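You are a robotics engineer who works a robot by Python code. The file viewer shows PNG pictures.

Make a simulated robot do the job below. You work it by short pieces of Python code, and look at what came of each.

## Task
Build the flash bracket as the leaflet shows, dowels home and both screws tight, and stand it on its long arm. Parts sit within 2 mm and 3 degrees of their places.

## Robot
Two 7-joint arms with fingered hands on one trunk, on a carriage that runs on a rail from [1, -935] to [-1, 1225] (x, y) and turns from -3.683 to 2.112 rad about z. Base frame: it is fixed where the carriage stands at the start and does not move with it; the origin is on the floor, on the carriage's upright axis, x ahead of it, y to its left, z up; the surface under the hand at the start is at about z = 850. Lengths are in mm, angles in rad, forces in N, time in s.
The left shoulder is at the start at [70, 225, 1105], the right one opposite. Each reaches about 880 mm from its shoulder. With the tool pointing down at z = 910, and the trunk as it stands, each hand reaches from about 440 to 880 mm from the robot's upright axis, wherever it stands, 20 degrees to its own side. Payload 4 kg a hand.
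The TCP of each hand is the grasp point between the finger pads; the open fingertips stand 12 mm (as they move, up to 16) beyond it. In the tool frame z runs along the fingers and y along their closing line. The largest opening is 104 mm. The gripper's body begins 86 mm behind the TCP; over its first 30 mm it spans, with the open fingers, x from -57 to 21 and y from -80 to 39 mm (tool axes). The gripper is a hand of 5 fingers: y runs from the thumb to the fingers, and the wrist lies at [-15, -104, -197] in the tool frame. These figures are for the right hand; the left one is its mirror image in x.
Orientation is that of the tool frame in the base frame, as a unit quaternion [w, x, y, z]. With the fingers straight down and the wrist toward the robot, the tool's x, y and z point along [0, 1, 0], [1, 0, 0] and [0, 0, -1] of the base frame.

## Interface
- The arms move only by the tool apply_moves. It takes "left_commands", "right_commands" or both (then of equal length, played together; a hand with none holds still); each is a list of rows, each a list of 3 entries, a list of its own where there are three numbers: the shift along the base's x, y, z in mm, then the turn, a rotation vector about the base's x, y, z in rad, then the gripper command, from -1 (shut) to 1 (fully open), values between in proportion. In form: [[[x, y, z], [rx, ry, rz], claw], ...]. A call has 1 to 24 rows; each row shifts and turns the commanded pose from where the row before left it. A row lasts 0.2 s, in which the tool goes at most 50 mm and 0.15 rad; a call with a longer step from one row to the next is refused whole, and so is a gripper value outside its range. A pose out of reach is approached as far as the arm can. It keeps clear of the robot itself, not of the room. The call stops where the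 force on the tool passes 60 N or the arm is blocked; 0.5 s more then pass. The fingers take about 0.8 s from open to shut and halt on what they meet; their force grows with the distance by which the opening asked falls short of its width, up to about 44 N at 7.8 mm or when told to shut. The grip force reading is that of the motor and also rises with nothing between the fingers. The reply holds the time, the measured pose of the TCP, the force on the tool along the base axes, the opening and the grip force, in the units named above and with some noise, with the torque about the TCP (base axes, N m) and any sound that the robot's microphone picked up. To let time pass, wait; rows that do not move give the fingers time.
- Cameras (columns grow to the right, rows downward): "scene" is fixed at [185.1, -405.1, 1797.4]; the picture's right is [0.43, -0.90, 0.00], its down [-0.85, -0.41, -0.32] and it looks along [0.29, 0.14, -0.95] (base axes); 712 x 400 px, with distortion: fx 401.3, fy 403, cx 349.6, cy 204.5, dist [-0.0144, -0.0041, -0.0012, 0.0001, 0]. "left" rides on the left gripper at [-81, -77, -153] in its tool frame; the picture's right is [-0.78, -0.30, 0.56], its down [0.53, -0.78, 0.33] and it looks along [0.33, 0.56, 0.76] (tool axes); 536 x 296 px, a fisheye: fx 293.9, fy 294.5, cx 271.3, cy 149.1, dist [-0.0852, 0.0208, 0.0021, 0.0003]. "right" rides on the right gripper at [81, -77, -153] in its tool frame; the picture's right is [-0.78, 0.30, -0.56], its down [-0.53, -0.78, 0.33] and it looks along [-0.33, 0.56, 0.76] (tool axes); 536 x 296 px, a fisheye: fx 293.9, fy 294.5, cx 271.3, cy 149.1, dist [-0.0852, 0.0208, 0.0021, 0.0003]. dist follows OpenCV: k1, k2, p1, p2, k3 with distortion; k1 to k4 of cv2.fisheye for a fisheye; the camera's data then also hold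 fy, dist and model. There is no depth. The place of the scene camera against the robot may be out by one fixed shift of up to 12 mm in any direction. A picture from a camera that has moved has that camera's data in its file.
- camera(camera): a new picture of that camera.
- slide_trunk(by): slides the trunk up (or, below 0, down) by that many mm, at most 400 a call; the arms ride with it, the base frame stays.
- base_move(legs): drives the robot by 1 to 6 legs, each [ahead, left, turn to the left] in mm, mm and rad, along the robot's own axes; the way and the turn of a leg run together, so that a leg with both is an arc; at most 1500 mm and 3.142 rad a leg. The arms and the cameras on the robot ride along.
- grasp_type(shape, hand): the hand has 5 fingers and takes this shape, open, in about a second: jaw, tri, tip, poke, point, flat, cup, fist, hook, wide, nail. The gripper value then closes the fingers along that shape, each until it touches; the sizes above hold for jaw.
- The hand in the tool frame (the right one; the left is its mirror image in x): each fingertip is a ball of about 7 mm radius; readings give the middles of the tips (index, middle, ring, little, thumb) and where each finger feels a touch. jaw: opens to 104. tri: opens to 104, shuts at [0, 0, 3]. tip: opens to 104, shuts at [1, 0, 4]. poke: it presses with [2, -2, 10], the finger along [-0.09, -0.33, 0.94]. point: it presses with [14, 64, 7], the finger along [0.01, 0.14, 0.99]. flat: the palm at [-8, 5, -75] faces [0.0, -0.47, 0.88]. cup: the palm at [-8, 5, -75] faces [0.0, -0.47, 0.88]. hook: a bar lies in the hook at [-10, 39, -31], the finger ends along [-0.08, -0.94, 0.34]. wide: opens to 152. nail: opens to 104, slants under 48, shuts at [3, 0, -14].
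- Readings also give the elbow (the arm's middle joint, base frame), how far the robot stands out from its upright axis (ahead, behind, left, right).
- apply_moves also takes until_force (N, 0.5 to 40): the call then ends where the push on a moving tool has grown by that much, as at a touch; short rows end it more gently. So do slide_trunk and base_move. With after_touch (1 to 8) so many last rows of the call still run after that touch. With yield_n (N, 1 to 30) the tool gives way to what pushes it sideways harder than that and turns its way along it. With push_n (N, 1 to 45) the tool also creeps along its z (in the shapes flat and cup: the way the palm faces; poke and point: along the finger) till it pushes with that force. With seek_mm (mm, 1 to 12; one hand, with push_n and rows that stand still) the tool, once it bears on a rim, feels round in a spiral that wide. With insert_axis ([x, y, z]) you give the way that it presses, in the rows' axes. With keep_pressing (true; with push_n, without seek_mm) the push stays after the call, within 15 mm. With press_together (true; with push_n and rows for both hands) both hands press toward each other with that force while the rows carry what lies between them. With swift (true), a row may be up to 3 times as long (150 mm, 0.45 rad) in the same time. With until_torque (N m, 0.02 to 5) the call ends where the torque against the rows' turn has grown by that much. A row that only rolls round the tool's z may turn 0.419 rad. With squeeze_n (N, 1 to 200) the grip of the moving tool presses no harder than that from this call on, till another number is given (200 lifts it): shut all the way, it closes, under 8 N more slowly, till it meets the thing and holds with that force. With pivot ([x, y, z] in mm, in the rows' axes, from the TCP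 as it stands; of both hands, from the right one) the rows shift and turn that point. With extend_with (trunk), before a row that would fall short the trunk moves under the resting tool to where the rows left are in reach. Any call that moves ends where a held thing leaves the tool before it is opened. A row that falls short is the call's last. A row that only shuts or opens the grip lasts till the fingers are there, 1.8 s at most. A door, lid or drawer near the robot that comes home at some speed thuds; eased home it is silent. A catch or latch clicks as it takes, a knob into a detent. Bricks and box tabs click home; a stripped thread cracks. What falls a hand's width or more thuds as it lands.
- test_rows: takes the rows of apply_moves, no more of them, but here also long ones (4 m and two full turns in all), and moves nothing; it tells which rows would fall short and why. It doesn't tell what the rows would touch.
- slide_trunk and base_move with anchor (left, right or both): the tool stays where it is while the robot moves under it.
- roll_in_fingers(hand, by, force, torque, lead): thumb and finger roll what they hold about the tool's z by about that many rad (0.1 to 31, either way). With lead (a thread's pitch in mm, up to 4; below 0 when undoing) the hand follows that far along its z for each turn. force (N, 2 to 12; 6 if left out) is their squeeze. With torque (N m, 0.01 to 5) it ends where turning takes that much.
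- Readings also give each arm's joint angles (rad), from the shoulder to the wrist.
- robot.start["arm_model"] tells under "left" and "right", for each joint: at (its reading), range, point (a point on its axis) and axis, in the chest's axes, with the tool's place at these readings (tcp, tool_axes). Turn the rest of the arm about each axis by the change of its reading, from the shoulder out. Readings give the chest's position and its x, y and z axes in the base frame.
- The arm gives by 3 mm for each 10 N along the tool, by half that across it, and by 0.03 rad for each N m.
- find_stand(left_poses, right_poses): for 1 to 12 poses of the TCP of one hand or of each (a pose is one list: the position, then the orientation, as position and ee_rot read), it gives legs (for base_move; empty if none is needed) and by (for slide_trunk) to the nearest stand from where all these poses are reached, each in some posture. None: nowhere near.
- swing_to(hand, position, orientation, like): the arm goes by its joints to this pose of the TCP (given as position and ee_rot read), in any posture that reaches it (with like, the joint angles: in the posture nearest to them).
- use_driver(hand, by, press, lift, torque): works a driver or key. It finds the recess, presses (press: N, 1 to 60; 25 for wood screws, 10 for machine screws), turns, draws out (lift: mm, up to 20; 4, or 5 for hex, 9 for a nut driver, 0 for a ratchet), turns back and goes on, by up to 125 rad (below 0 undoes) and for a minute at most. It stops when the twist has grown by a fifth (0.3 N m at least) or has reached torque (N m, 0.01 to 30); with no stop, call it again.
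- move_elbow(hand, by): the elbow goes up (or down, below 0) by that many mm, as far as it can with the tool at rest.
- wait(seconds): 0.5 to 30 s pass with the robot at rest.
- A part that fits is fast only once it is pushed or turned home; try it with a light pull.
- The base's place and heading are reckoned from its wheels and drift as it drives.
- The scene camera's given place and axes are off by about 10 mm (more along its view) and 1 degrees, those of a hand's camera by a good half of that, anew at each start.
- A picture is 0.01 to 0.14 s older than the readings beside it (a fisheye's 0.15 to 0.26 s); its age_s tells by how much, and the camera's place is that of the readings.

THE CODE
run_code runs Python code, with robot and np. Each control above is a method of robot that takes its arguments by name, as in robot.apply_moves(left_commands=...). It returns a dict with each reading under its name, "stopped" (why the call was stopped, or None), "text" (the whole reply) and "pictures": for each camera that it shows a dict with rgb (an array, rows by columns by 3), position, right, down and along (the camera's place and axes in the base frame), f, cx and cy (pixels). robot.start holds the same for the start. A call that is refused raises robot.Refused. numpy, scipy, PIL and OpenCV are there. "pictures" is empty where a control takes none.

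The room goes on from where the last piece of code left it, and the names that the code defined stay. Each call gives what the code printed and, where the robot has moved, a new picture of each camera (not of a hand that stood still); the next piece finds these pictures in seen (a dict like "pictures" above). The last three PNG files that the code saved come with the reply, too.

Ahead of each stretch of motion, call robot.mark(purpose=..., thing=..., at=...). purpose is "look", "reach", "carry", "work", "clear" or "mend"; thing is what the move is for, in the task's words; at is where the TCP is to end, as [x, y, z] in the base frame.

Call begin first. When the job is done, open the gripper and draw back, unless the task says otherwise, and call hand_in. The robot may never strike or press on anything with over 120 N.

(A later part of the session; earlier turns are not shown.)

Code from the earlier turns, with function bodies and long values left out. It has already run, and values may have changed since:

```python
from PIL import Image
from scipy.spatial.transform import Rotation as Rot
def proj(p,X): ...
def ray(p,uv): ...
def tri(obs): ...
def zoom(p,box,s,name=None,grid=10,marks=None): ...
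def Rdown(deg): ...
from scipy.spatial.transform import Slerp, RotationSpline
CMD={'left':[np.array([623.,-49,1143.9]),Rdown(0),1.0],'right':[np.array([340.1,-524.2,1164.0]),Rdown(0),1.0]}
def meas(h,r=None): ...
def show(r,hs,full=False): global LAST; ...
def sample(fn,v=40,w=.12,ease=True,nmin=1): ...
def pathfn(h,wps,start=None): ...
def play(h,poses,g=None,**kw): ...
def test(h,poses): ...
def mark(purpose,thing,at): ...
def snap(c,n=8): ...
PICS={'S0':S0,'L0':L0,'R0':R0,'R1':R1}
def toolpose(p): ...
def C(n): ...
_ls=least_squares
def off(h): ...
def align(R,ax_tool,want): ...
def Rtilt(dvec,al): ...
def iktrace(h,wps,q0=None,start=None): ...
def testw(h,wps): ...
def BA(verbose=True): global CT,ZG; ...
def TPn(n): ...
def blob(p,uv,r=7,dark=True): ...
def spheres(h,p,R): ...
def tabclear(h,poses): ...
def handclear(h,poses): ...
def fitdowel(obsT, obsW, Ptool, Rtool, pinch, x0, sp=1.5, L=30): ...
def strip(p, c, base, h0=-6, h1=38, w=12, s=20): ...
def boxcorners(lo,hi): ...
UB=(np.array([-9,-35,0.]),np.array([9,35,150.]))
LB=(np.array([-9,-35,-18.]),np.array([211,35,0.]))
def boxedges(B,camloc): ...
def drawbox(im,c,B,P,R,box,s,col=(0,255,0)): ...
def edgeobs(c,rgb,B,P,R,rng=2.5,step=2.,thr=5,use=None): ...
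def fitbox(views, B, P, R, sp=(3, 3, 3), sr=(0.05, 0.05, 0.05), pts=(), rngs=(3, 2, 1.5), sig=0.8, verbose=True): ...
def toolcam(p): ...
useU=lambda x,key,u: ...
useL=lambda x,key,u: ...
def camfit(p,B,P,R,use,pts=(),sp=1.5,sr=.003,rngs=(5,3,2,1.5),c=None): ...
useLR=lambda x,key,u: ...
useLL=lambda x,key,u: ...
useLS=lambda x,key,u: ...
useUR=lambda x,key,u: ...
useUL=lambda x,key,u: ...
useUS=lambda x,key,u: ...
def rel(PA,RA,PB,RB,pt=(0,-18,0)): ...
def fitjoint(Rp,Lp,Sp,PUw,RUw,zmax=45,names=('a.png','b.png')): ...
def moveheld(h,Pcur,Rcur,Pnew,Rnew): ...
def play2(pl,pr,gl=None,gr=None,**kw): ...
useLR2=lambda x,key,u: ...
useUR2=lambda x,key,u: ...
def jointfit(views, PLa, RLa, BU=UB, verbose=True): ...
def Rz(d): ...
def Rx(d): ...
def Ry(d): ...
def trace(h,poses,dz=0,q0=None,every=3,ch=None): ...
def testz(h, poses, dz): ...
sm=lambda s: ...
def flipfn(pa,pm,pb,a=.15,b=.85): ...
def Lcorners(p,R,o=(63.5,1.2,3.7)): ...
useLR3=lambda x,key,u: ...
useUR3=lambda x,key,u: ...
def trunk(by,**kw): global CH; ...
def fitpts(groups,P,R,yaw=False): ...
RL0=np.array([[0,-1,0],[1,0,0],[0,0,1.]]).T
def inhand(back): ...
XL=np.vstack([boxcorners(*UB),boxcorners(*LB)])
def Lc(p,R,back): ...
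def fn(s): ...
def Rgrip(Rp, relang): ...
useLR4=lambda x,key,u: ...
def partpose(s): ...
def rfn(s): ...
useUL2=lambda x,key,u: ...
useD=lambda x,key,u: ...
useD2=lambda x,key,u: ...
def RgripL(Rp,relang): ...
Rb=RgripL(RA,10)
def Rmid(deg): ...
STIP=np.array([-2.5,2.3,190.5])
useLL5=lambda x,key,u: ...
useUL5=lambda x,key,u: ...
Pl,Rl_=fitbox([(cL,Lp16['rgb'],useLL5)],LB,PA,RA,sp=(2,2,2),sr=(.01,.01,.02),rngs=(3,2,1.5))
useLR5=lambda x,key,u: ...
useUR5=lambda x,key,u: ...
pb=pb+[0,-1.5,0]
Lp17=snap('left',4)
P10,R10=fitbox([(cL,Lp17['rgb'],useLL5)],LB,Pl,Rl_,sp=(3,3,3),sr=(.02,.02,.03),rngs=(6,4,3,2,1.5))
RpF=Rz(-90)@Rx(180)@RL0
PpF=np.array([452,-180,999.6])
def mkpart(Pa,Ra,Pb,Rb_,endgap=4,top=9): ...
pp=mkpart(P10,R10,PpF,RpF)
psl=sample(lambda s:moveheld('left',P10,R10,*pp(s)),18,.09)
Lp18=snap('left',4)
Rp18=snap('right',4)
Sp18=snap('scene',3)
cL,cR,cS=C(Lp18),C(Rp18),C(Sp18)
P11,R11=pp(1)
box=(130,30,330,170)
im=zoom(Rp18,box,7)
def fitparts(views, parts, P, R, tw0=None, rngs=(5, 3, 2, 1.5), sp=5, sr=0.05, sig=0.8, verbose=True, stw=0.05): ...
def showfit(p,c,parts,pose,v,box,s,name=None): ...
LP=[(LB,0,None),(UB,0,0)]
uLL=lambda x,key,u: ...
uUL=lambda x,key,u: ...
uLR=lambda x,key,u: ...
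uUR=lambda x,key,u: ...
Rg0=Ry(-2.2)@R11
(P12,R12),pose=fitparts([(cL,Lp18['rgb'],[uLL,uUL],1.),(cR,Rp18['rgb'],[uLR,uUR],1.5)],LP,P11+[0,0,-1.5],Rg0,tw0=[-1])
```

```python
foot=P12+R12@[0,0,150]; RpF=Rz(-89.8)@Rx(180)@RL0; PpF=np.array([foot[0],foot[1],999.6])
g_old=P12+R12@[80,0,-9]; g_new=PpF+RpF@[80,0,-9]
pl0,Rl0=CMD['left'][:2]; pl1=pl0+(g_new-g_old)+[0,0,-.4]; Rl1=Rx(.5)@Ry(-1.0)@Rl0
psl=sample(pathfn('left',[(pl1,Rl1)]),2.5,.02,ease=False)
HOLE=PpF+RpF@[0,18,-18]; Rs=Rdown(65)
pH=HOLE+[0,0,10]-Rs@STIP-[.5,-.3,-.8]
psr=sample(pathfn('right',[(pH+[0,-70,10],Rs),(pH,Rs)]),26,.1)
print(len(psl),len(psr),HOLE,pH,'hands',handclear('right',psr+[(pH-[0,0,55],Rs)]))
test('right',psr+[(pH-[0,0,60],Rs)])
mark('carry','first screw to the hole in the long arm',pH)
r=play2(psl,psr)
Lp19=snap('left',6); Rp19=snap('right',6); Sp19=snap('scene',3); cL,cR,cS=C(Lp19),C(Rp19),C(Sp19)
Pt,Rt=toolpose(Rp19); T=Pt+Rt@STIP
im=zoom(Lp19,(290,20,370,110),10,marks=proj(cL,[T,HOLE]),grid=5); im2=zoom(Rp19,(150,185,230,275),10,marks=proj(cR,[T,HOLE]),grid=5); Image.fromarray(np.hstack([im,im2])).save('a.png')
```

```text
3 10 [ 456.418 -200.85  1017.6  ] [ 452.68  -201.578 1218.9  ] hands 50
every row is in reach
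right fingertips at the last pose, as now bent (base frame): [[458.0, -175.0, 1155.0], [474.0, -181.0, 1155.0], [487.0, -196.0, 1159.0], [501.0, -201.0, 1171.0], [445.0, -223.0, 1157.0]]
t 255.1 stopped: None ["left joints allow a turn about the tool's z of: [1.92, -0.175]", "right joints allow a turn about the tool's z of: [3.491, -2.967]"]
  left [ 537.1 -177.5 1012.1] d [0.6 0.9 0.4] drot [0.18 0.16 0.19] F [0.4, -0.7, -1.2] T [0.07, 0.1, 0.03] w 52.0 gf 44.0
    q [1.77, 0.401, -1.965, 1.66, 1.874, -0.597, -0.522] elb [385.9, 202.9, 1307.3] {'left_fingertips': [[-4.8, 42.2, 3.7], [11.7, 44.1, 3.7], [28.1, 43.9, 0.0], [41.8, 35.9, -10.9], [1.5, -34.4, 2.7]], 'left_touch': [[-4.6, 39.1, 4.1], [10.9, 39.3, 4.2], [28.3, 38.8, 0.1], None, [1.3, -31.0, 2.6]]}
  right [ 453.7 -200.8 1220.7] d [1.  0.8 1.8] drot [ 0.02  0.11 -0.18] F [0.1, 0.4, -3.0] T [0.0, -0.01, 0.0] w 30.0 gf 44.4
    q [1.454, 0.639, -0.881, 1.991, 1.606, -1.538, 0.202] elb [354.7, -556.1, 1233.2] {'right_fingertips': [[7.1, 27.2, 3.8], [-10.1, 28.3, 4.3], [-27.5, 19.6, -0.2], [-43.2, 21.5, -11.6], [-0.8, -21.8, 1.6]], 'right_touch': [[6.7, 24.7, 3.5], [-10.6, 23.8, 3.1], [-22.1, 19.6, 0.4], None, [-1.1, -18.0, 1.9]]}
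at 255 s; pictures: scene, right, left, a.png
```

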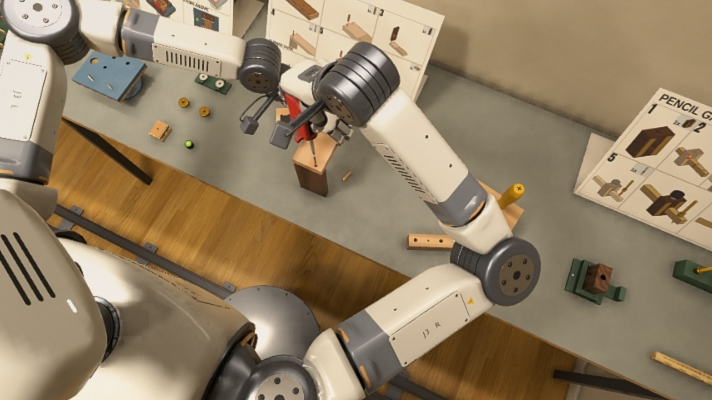

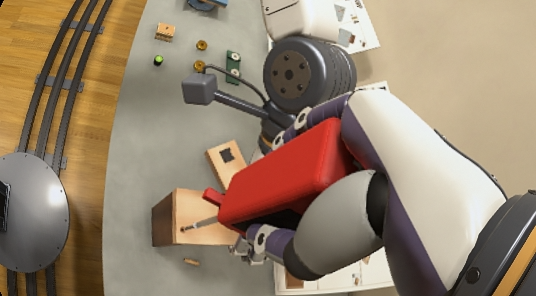

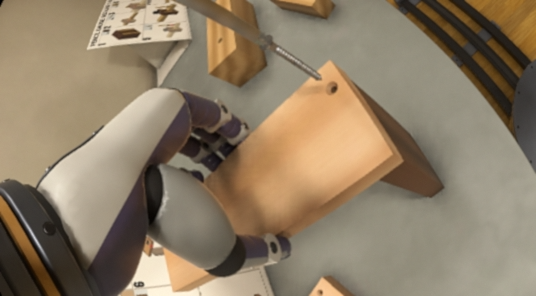

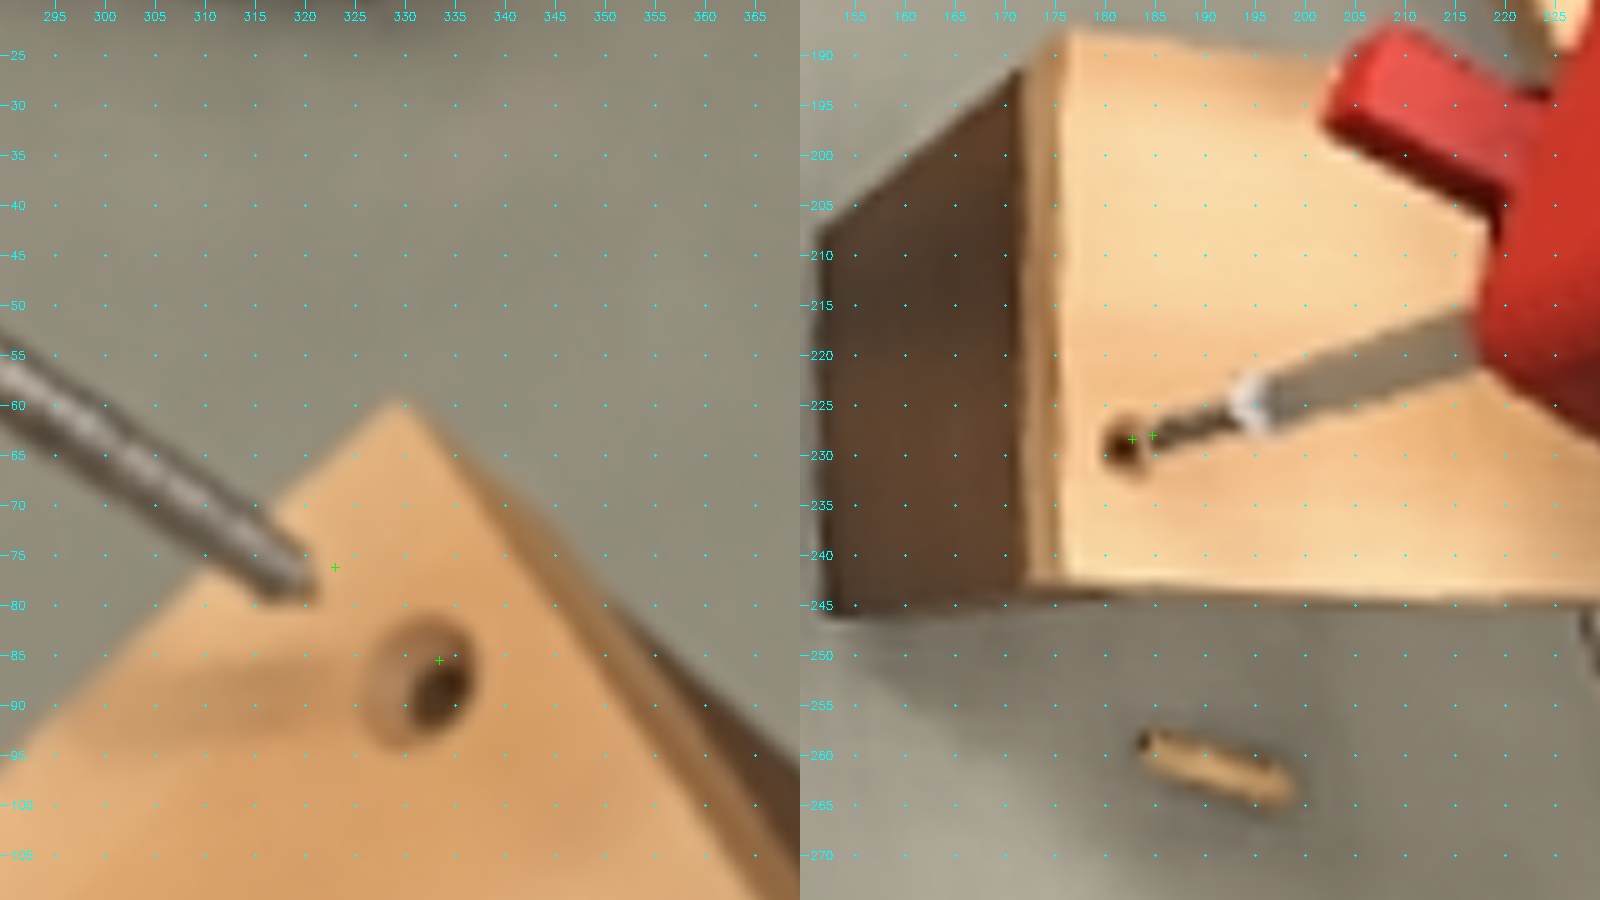

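```python
Tt,e=tri([(cL,(321.3,79.3)),(cR,(184.3,228.2))]); Hh,e2=tri([(cL,(331.2,87.7)),(cR,(182.3,228.8))]); print(Tt,e,Hh,e2,Tt-Hh)
Hd,e3=tri([(cL,(269.5,42.5)),(cR,(194.7,224.8))]); print('head',Hd,e3,(Hd-Tt))
uLL=lambda x,key,u: u[0]>258 and u[1]<232 and not(305<u[0]<322 and u[1]<85)
uLR=lambda x,key,u: u[0]<198 or (u[0]<226 and u[1]>240)
(P13,R13),pose=fitparts([(cL,Lp19['rgb'],[uLL,uUL],1.),(cR,Rp19['rgb'],[uLR,uUR],1.5)],LP,PpF+[1,1,0],RpF,tw0=[-1.5])
print(P13,np.degrees(Rot.from_matrix(R13@RpF.T).as_rotvec()),(P13+XL[[1,3,5,7]]@R13.T).round(1))
Pp,Rp_=pose(0,0); print(proj(cL,Pp+Rp_@[0,18,-18])); Pp,Rp_=pose(0,1); print(proj(cR,Pp+Rp_@[0,18,-18]))
showfit(Lp19,cL,LP,pose,0,(240,20,460,250),5,'a.png'); zoom(Sp19,(290,120,345,200),12,'b.png',grid=5,marks=proj(cS,[Tt,Hh,Hd]));
```

```text
[ 456.639 -201.417 1027.334] [array([ 1.8, -1. ]), array([0.9, 0.1])] [ 457.291 -201.248 1016.612] [array([ 1.7, -1. ]), array([0.9, 0.1])] [-0.652 -0.169 10.722]
head [ 455.616 -201.217 1068.969] [array([ 1.9, -1.2]), array([ 0.9, -0. ])] [-1.023  0.201 41.635]
d [ 0.36 -1.11 -0.18] deg [-0.4  -0.03 -0.25] sd [0.12 0.12 0.16] twist [-1.9] sd [0.19] cam [array([0.3, 0.2, 0.4]), array([-0.6, -0.6, -0.8])]
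[(0, 0, 157, 0.1), (0, 1, 163, 0.05), (1, 0, 160, 0.26), (1, 1, 200, 0.2)]
[ 457.716 -182.96   999.425] [-0.397 -0.033 -0.247] [[ 448.8 -149.   849.2]
 [ 448.8 -219.   849.7]
 [ 466.8 -149.   849.2]
 [ 466.8 -219.   849.7]]
[[331.211  87.631]]
[[182.307 229.301]]
at 255 s; pictures: a.png, b.png
```

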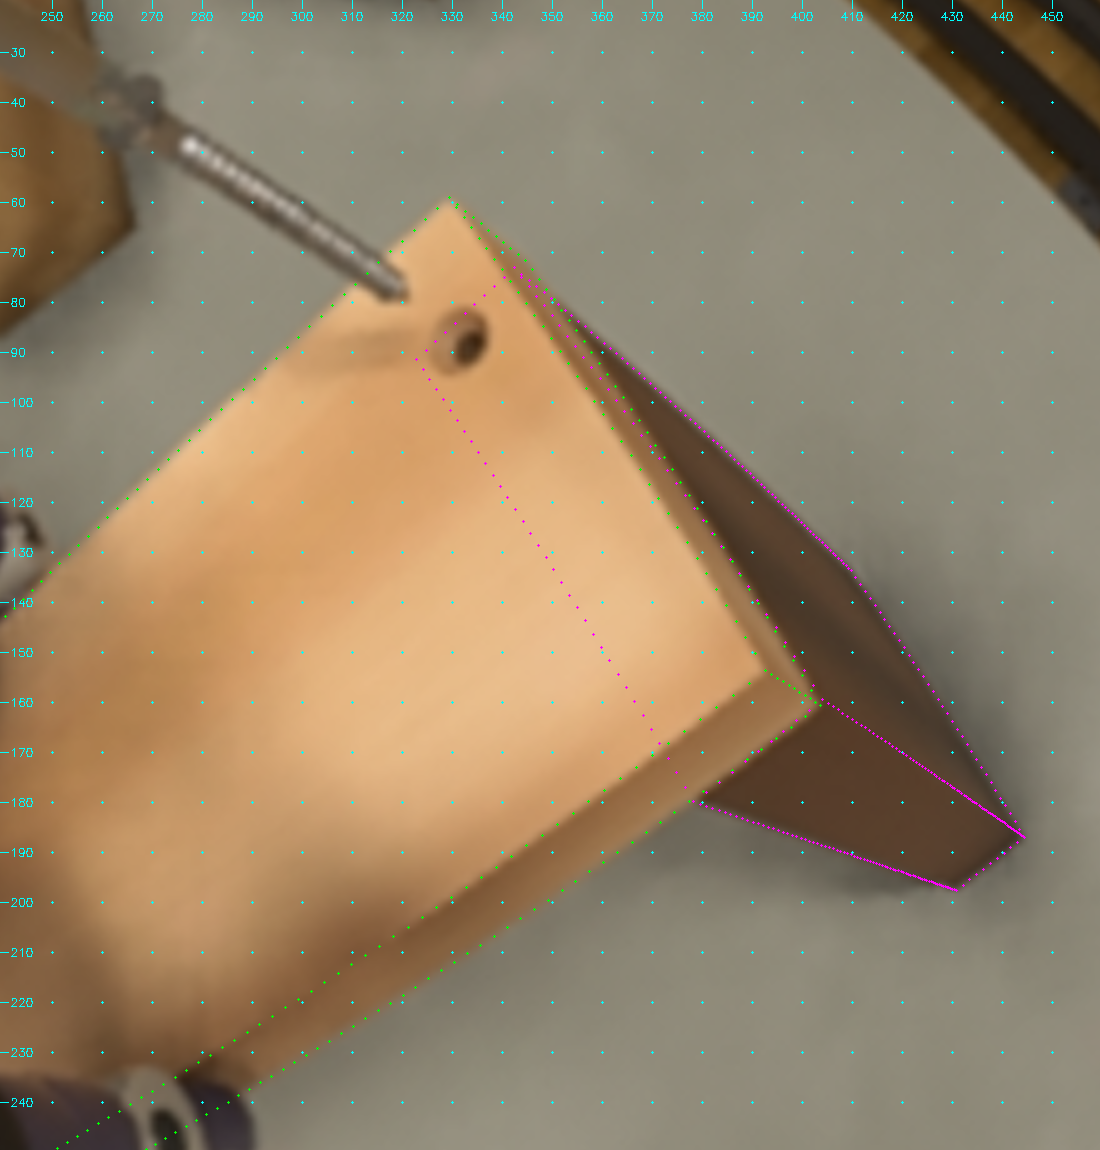

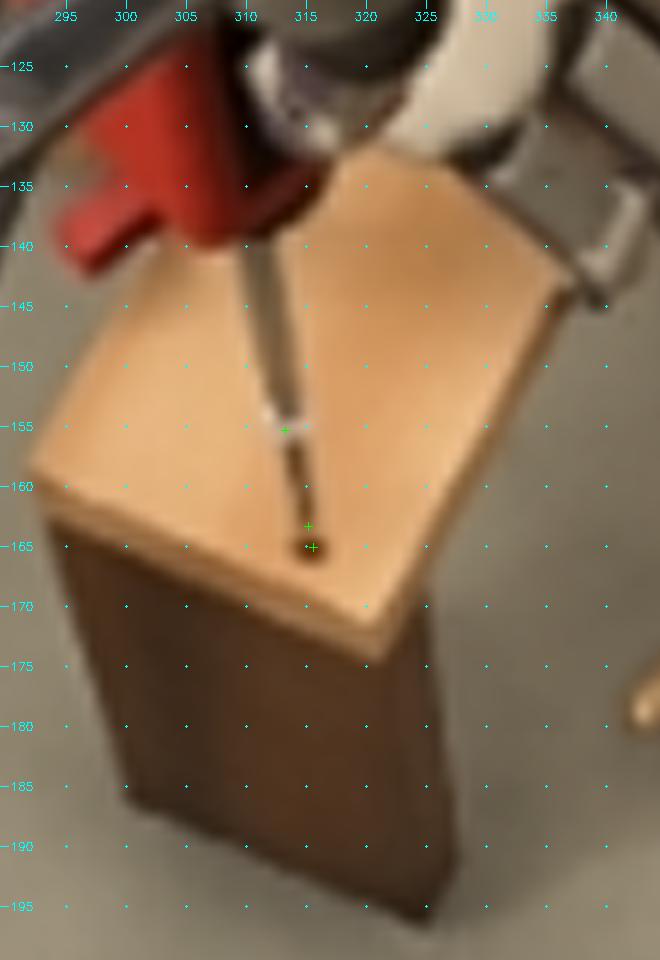

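```python
pH=CMD['right'][0]+[.7,.15,0]
mark('work','first screw into its hole',pH-[0,0,30])
r=play('right',[(pH-[0,0,2.0*k],Rs) for k in range(1,19)],until_force=6)
print(r['left_force'],r['left_ft_torque'])
Lp20=snap('left',5); Rp20=snap('right',5); cL,cR=C(Lp20),C(Rp20)
uLL=lambda x,key,u: u[0]>258 and u[1]<232 and not(295<u[0]<324 and u[1]<90)
(P13,R13),pose=fitparts([(cL,Lp20['rgb'],[uLL,uUL],1.),(cR,Rp20['rgb'],[uLR,uUR],1.5)],LP,P13,R13,tw0=[-1.5])
print(P13,np.degrees(Rot.from_matrix(R13@RpF.T).as_rotvec()))
showfit(Lp20,cL,LP,pose,0,(240,20,460,250),5,'a.png');
```

```text
t 259.6 stopped: stopped in row 18 (right hand): the force on the tool changed by as much as was asked; the commanded pose now lies on the row's line, as far along as the tool got ["right joints allow a turn about the tool's z of: [3.316, -2.967]", "stopped in row 18 (right hand): the force on the tool changed by as much as was asked; the commanded pose now lies on the row's line, as far along as the tool got"]
  right [ 453.7 -202.2 1187.1] d [ 0.3 -0.8  4.2] drot [ 0.14  0.09 -0.18] F [0.6, -0.2, -1.8] T [-0.01, -0.01, -0.01] w 30.0 gf 43.8
    q [1.382, 0.665, -0.902, 2.037, 1.555, -1.492, 0.188] elb [345.8, -560.3, 1211.5] {'right_fingertips': [[7.1, 27.2, 3.8], [-10.1, 28.3, 4.3], [-27.5, 19.6, -0.2], [-43.2, 21.5, -11.6], [-0.8, -21.8, 1.6]], 'right_touch': [[7.0, 24.7, 4.6], [-9.6, 24.0, 3.5], [-22.7, 20.3, -0.5], None, [-1.3, -17.8, 2.4]]}
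[0.9, 0.1, -1.9] [0.07, 0.07, 0.01]
d [-0.68 -0.13  0.34] deg [0.38 0.08 0.2 ] sd [0.12 0.12 0.17] twist [-1.18] sd [0.19] cam [array([0.1, 0.3, 0.1]), array([-0.3, -0.7, -0.2])]
[(0, 0, 153, 0.1), (0, 1, 161, 0.08), (1, 0, 143, 0.21), (1, 1, 192, 0.18)]
[ 457.036 -183.094  999.763] [-0.015  0.052 -0.05 ]
at 260 s; pictures: scene, right, a.png
```

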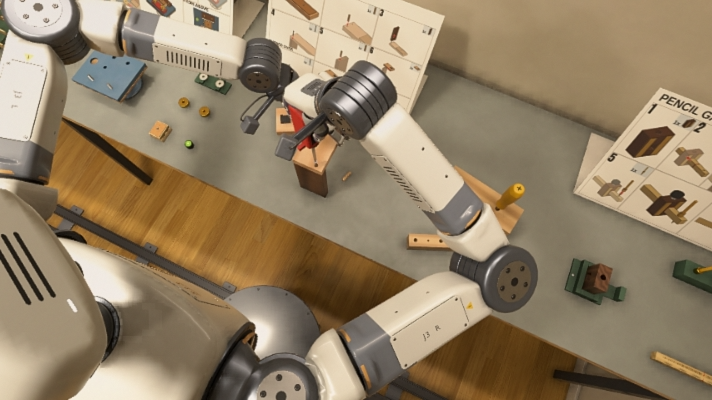

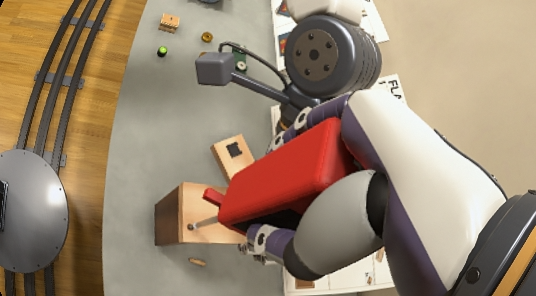

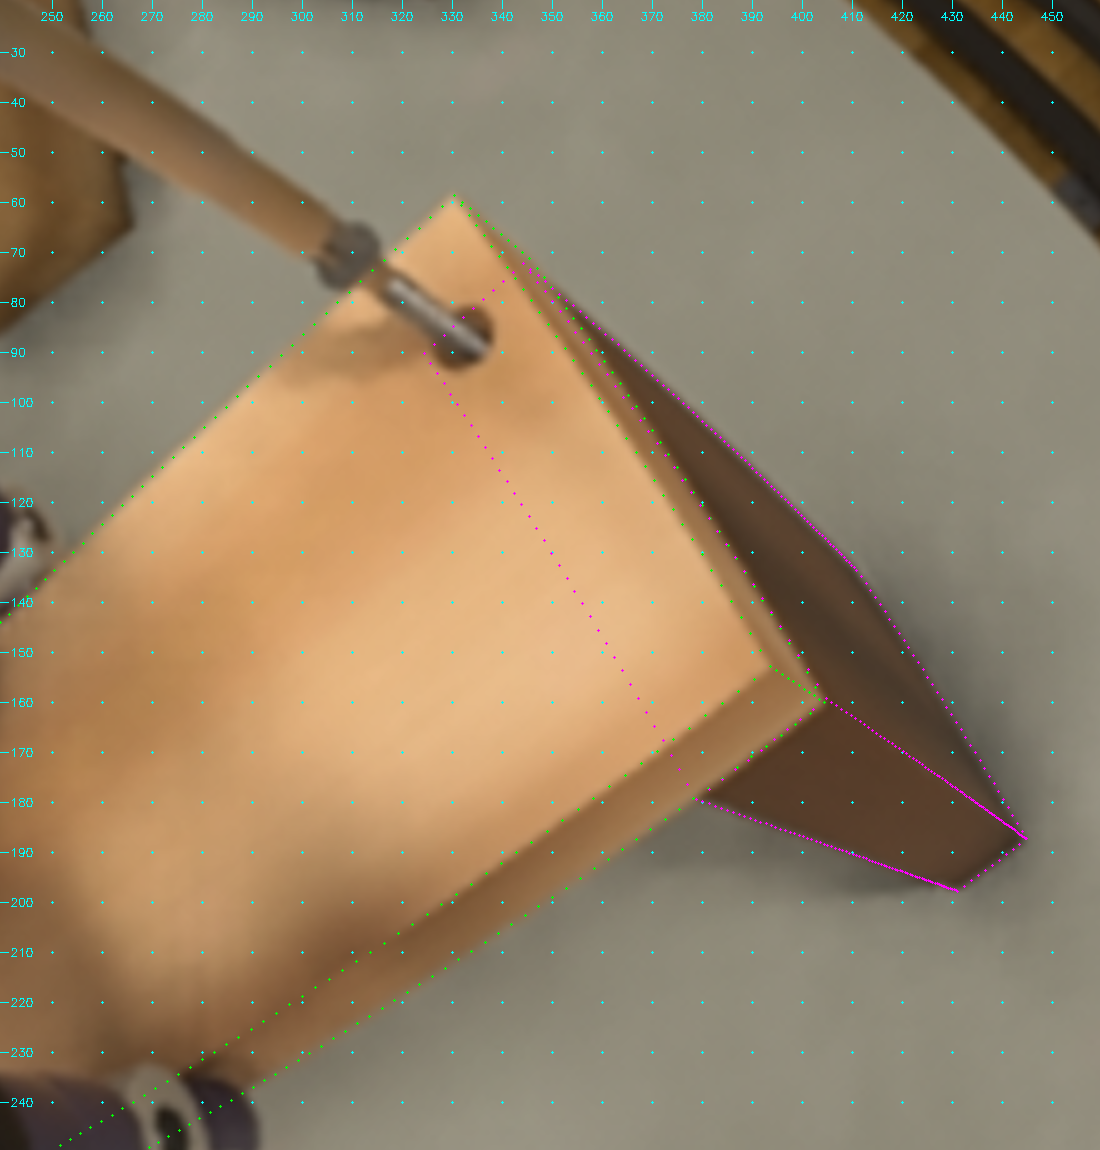

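```python
CMD['right'][0]=pH-[0,0,33.5]
Hd,e3=tri([(cL,(309.5,70.5)),(cR,(191.2,226.3))]); print('head',Hd,e3)
a=zoom(Lp20,(290,50,370,110),10,grid=5); b=zoom(Rp20,(165,200,245,260),10,grid=5)
a0=zoom(Lp19,(245,20,325,80),10,grid=5); b0=zoom(Rp19,(165,200,245,260),10,grid=5)
Image.fromarray(np.vstack([np.hstack([a,b]),np.hstack([a0,b0])])).save('a.png')
Pp,Rp_=pose(0,0); H0=Pp+Rp_@[0,18,-18]
for h_ in (18,20,22,24,26,27): print(h_,proj(cL,H0+[0,0,h_]).round(1))
c19=C(Lp19); o=ray(c19,[(321.3,79.3)])[0]; T0=c19['position']+o*np.linalg.norm(Tt-c19['position'])
for h_ in (40,42,44,45,46): print(h_,proj(c19,T0+np.array([-.024,0.005,1])*h_).round(1))
```

```text
head [ 454.908 -203.463 1036.111] [array([ 5.3, -2.9]), array([2.9, 0.2])]
18 [[313.7  74.1]]
20 [[311.4  72.6]]
22 [[309.1  71. ]]
24 [[306.8  69.4]]
26 [[304.4  67.8]]
27 [[303.1  67. ]]
40 [[271.6  44.3]]
42 [[268.6  42.3]]
44 [[265.5  40.3]]
45 [[264.   39.3]]
46 [[262.4  38.2]]
at 260 s; pictures: a.png
```

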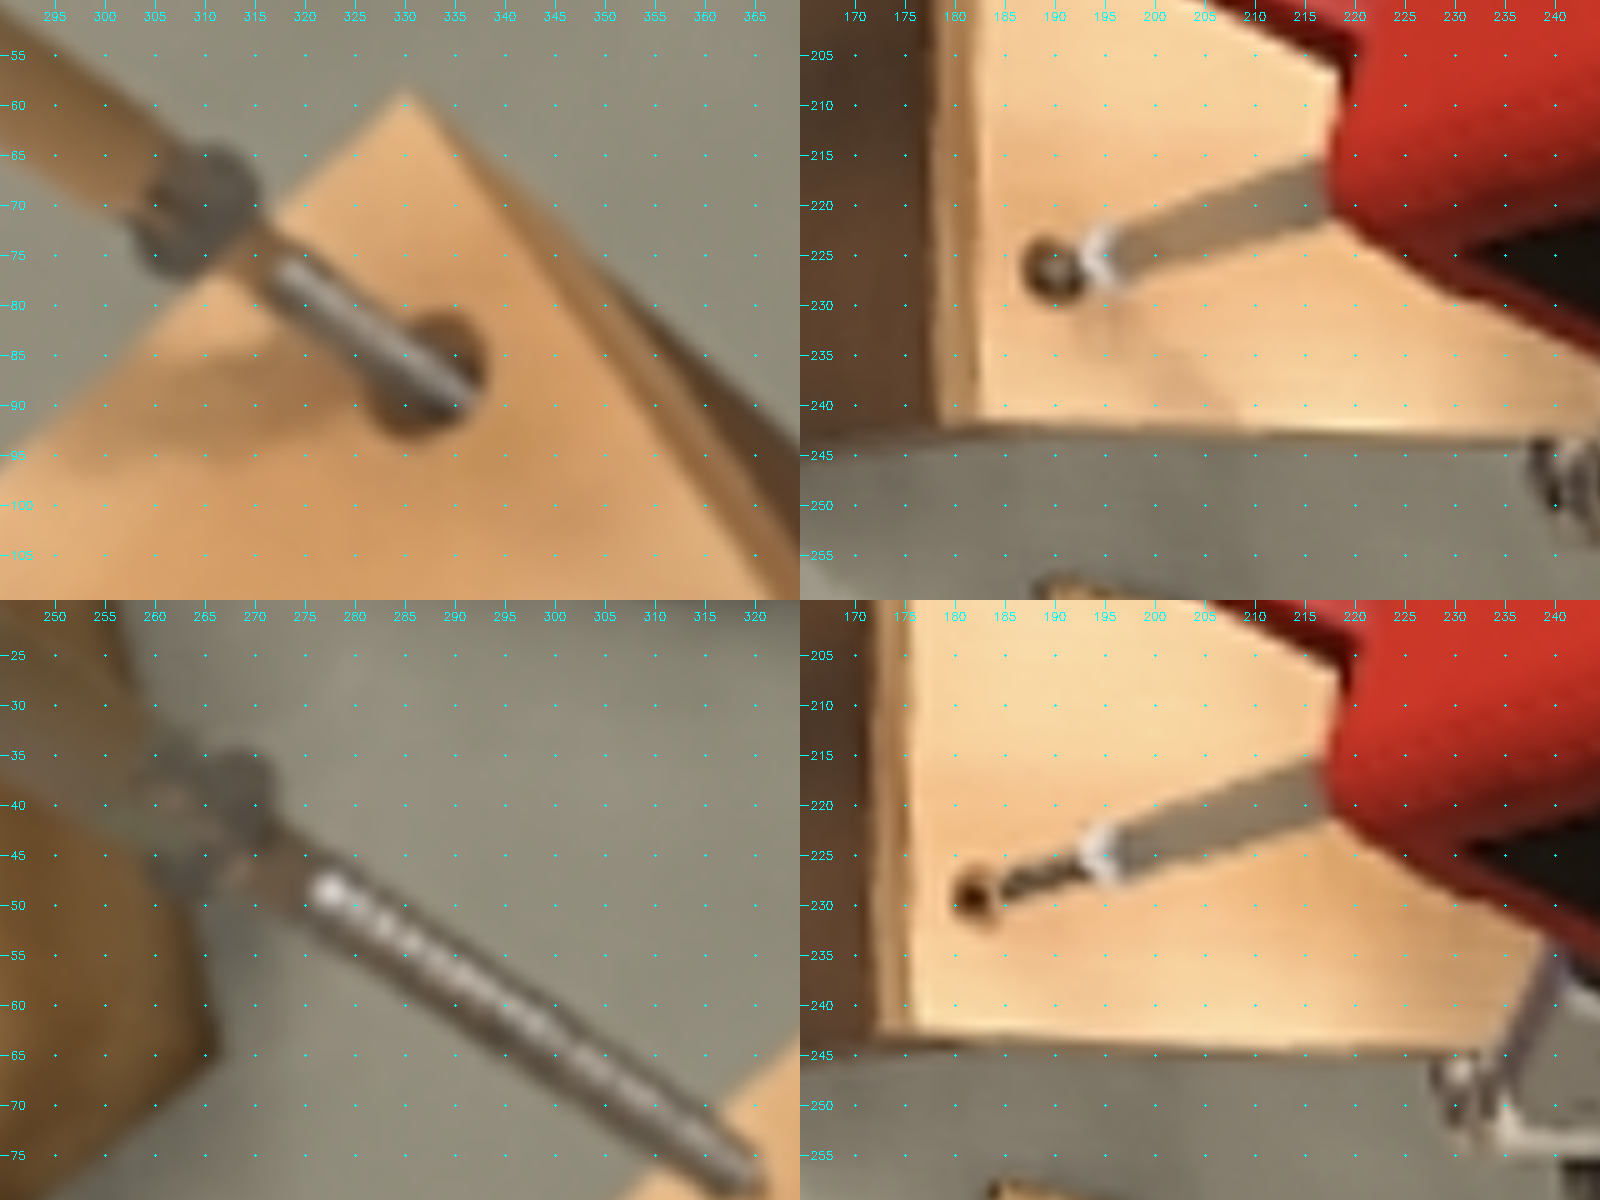

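```python
mark('work','first screw driven tight',pH-[0,0,55])
r=robot.use_driver(hand='right',by=120.0,press=25,lift=6)
show(r,['right'],full=True)
Lp21=snap('left',5); Rp21=snap('right',5); cL,cR=C(Lp21),C(Rp21)
zoom(Lp21,(240,20,460,250),5,'a.png'); zoom(Rp21,(140,170,260,270),10,'b.png');
```

```text
t: 288.6
left_position: [537.5, -177.4, 1012.6]
left_ee_rot: [-0.007, 0.996, 0.001, 0.091]
left_force: [2.6, 0.1, -2.3]
left_ft_torque: [0.04, 0.04, 0.03]
left_width: 52.1
left_gripper_force: 44.6
left_shape: jaw
left_fingertips: [[-5.8, 43.8, 4.0], [11.7, 44.1, 3.7], [27.0, 44.0, 0.0], [42.8, 38.2, -12.6], [-0.2, -35.1, 3.0]]
left_touch: [[-5.9, 38.7, 3.8], [11.4, 39.0, 4.3], [26.3, 38.9, 0.5], -, [-0.5, -31.0, 2.7]]
left_joint angles: [1.77, 0.4, -1.965, 1.658, 1.876, -0.599, -0.524]
left_elbow: [387.8, 199.3, 1306.8]
right_position: [461.6, -194.5, 1170.6]
right_ee_rot: [-0.013, 0.202, 0.979, -0.007]
right_force: [-3.4, 0.8, 0.1]
right_ft_torque: [0.04, 0.38, 0.04]
right_width: 28.3
right_gripper_force: 43.9
right_shape: jaw
right_fingertips: [[5.8, 23.4, 3.5], [-8.7, 30.2, 5.0], [-29.1, 18.7, 0.6], [-43.2, 21.5, -11.6], [-17.1, -20.6, -1.2]]
right_touch: [[3.9, 18.9, 2.8], [-10.9, 25.7, 3.5], [-24.7, 17.3, -0.9], -, [-15.0, -18.0, 0.2]]
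right_joint angles: [1.347, 0.634, -0.92, 1.995, 1.543, -1.491, 0.14]
right_elbow: [347.2, -553.4, 1203.2]
trunk travel left (down, up): [-748.0, 192.0]
robot x, y, heading: [-0.1, -141.9, 0.001]
stands out: [586.0, 228.0, 1586.0, 1014.0]
chest position: [0.1, -140.3, 1252.8]
chest axes: [[1.0, 0.0001, -0.0002], [-0.0001, 1.0, 0.0], [0.0002, 0.0, 1.0]]
turned: 0.0
stopped: the driver has come to a stand: the screw is home, or wants a harder push
at 289 s; pictures: scene, right, a.png, b.png
```

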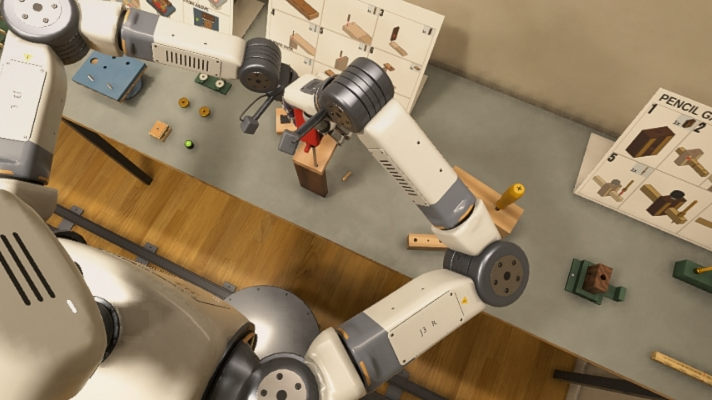

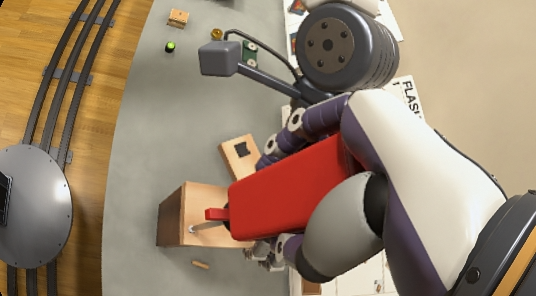

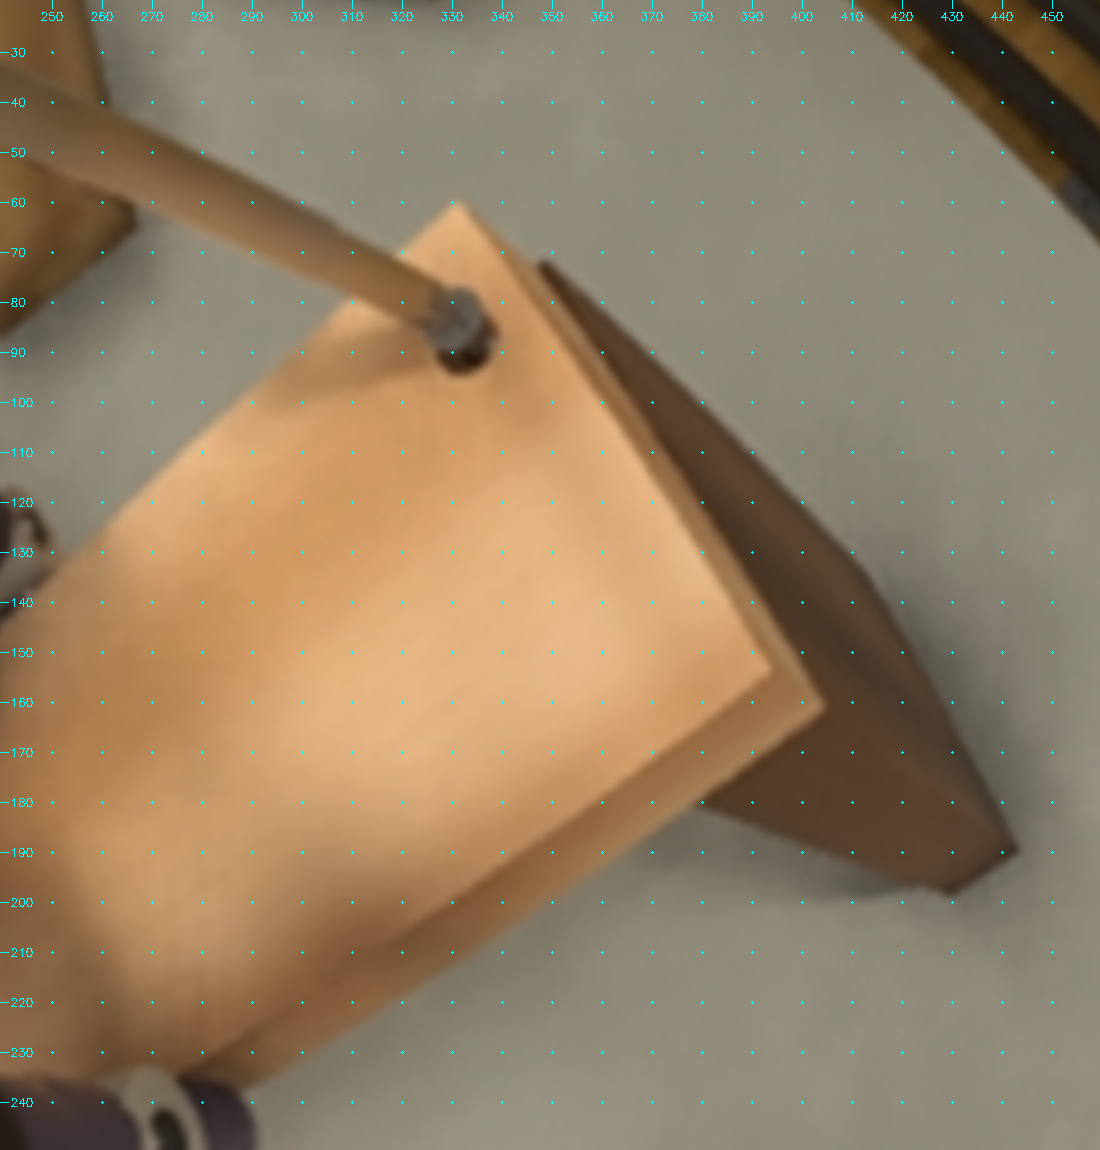

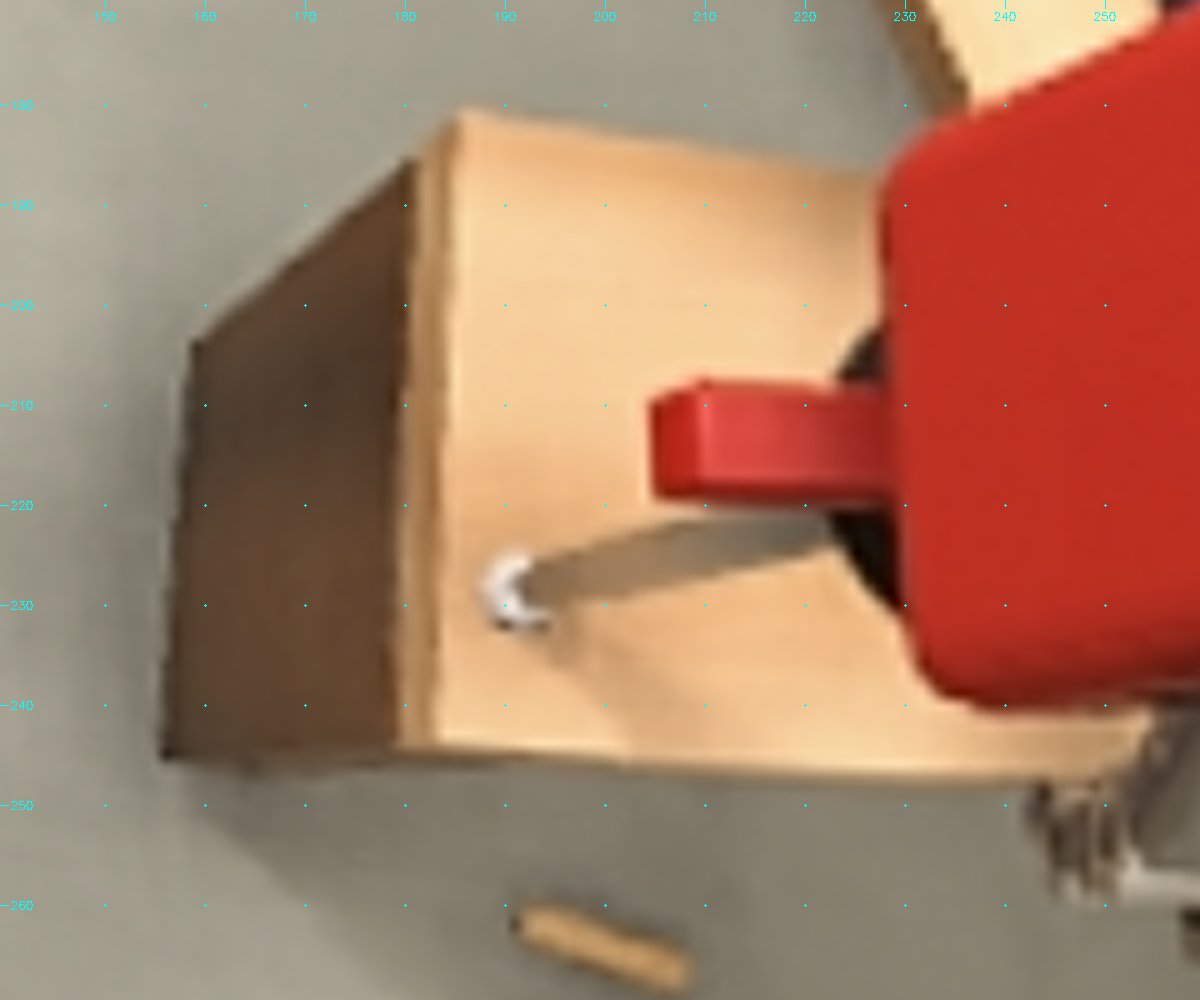

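```python
CMD['right']=[meas('right',r)[0],meas('right',r)[1],-1.0]
PICS['L70']=Lp21; PICS['R70']=Rp21
uLL=lambda x,key,u: u[0]>258 and u[1]<232 and not(295<u[0]<324 and u[1]<90) and not(key==(1,0,1) and x[1]>0)
uUL=lambda x,key,u: x[2]>4 and not(key==(2,1,1)) and key!=(2,1,0) or (key==(2,1,0) and x[2]>8)
uLR=lambda x,key,u: u[0]<203 or (u[0]<240 and u[1]>243) or (u[0]<225 and u[1]<190)
(P14,R14),pose=fitparts([(cL,Lp21['rgb'],[uLL,uUL],1.),(cR,Rp21['rgb'],[uLR,uUR],1.5)],LP,P13,R13,tw0=[2.0])
print(P14,np.degrees(Rot.from_matrix(R14@RpF.T).as_rotvec()))
Pp,Rp_=pose(0,0); H0=Pp+Rp_@[0,18,-18]
a=zoom(Lp21,(305,55,365,105),14,grid=5,marks=proj(cL,[H0+[0,0,h_] for h_ in (0,2,4)])); Pp1,Rp1=pose(0,1); H1=Pp1+Rp1@[0,18,-18]
b=zoom(Rp21,(170,205,230,255),14,grid=5,marks=proj(cR,[H1+[0,0,h_] for h_ in (0,2,4)])); Image.fromarray(np.hstack([a,b])).save('a.png')
showfit(Lp21,cL,LP,pose,0,(240,20,460,250),5,'b.png')
zoom(Rp21,(190,90,400,296),5,'c.png');
```

```text
d [0.53 0.66 0.34] deg [ 0.05 -0.38 -0.08] sd [0.12 0.12 0.16] twist [1.73] sd [0.17] cam [array([ 0.5, -0.3,  0. ]), array([-1. ,  0.7, -0. ])]
[(0, 0, 142, 0.1), (0, 1, 181, 0.07), (1, 0, 171, 0.24), (1, 1, 195, 0.16)]
[ 457.569 -182.435 1000.101] [ 0.038 -0.33  -0.13 ]
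at 289 s; pictures: a.png, b.png, c.png
```

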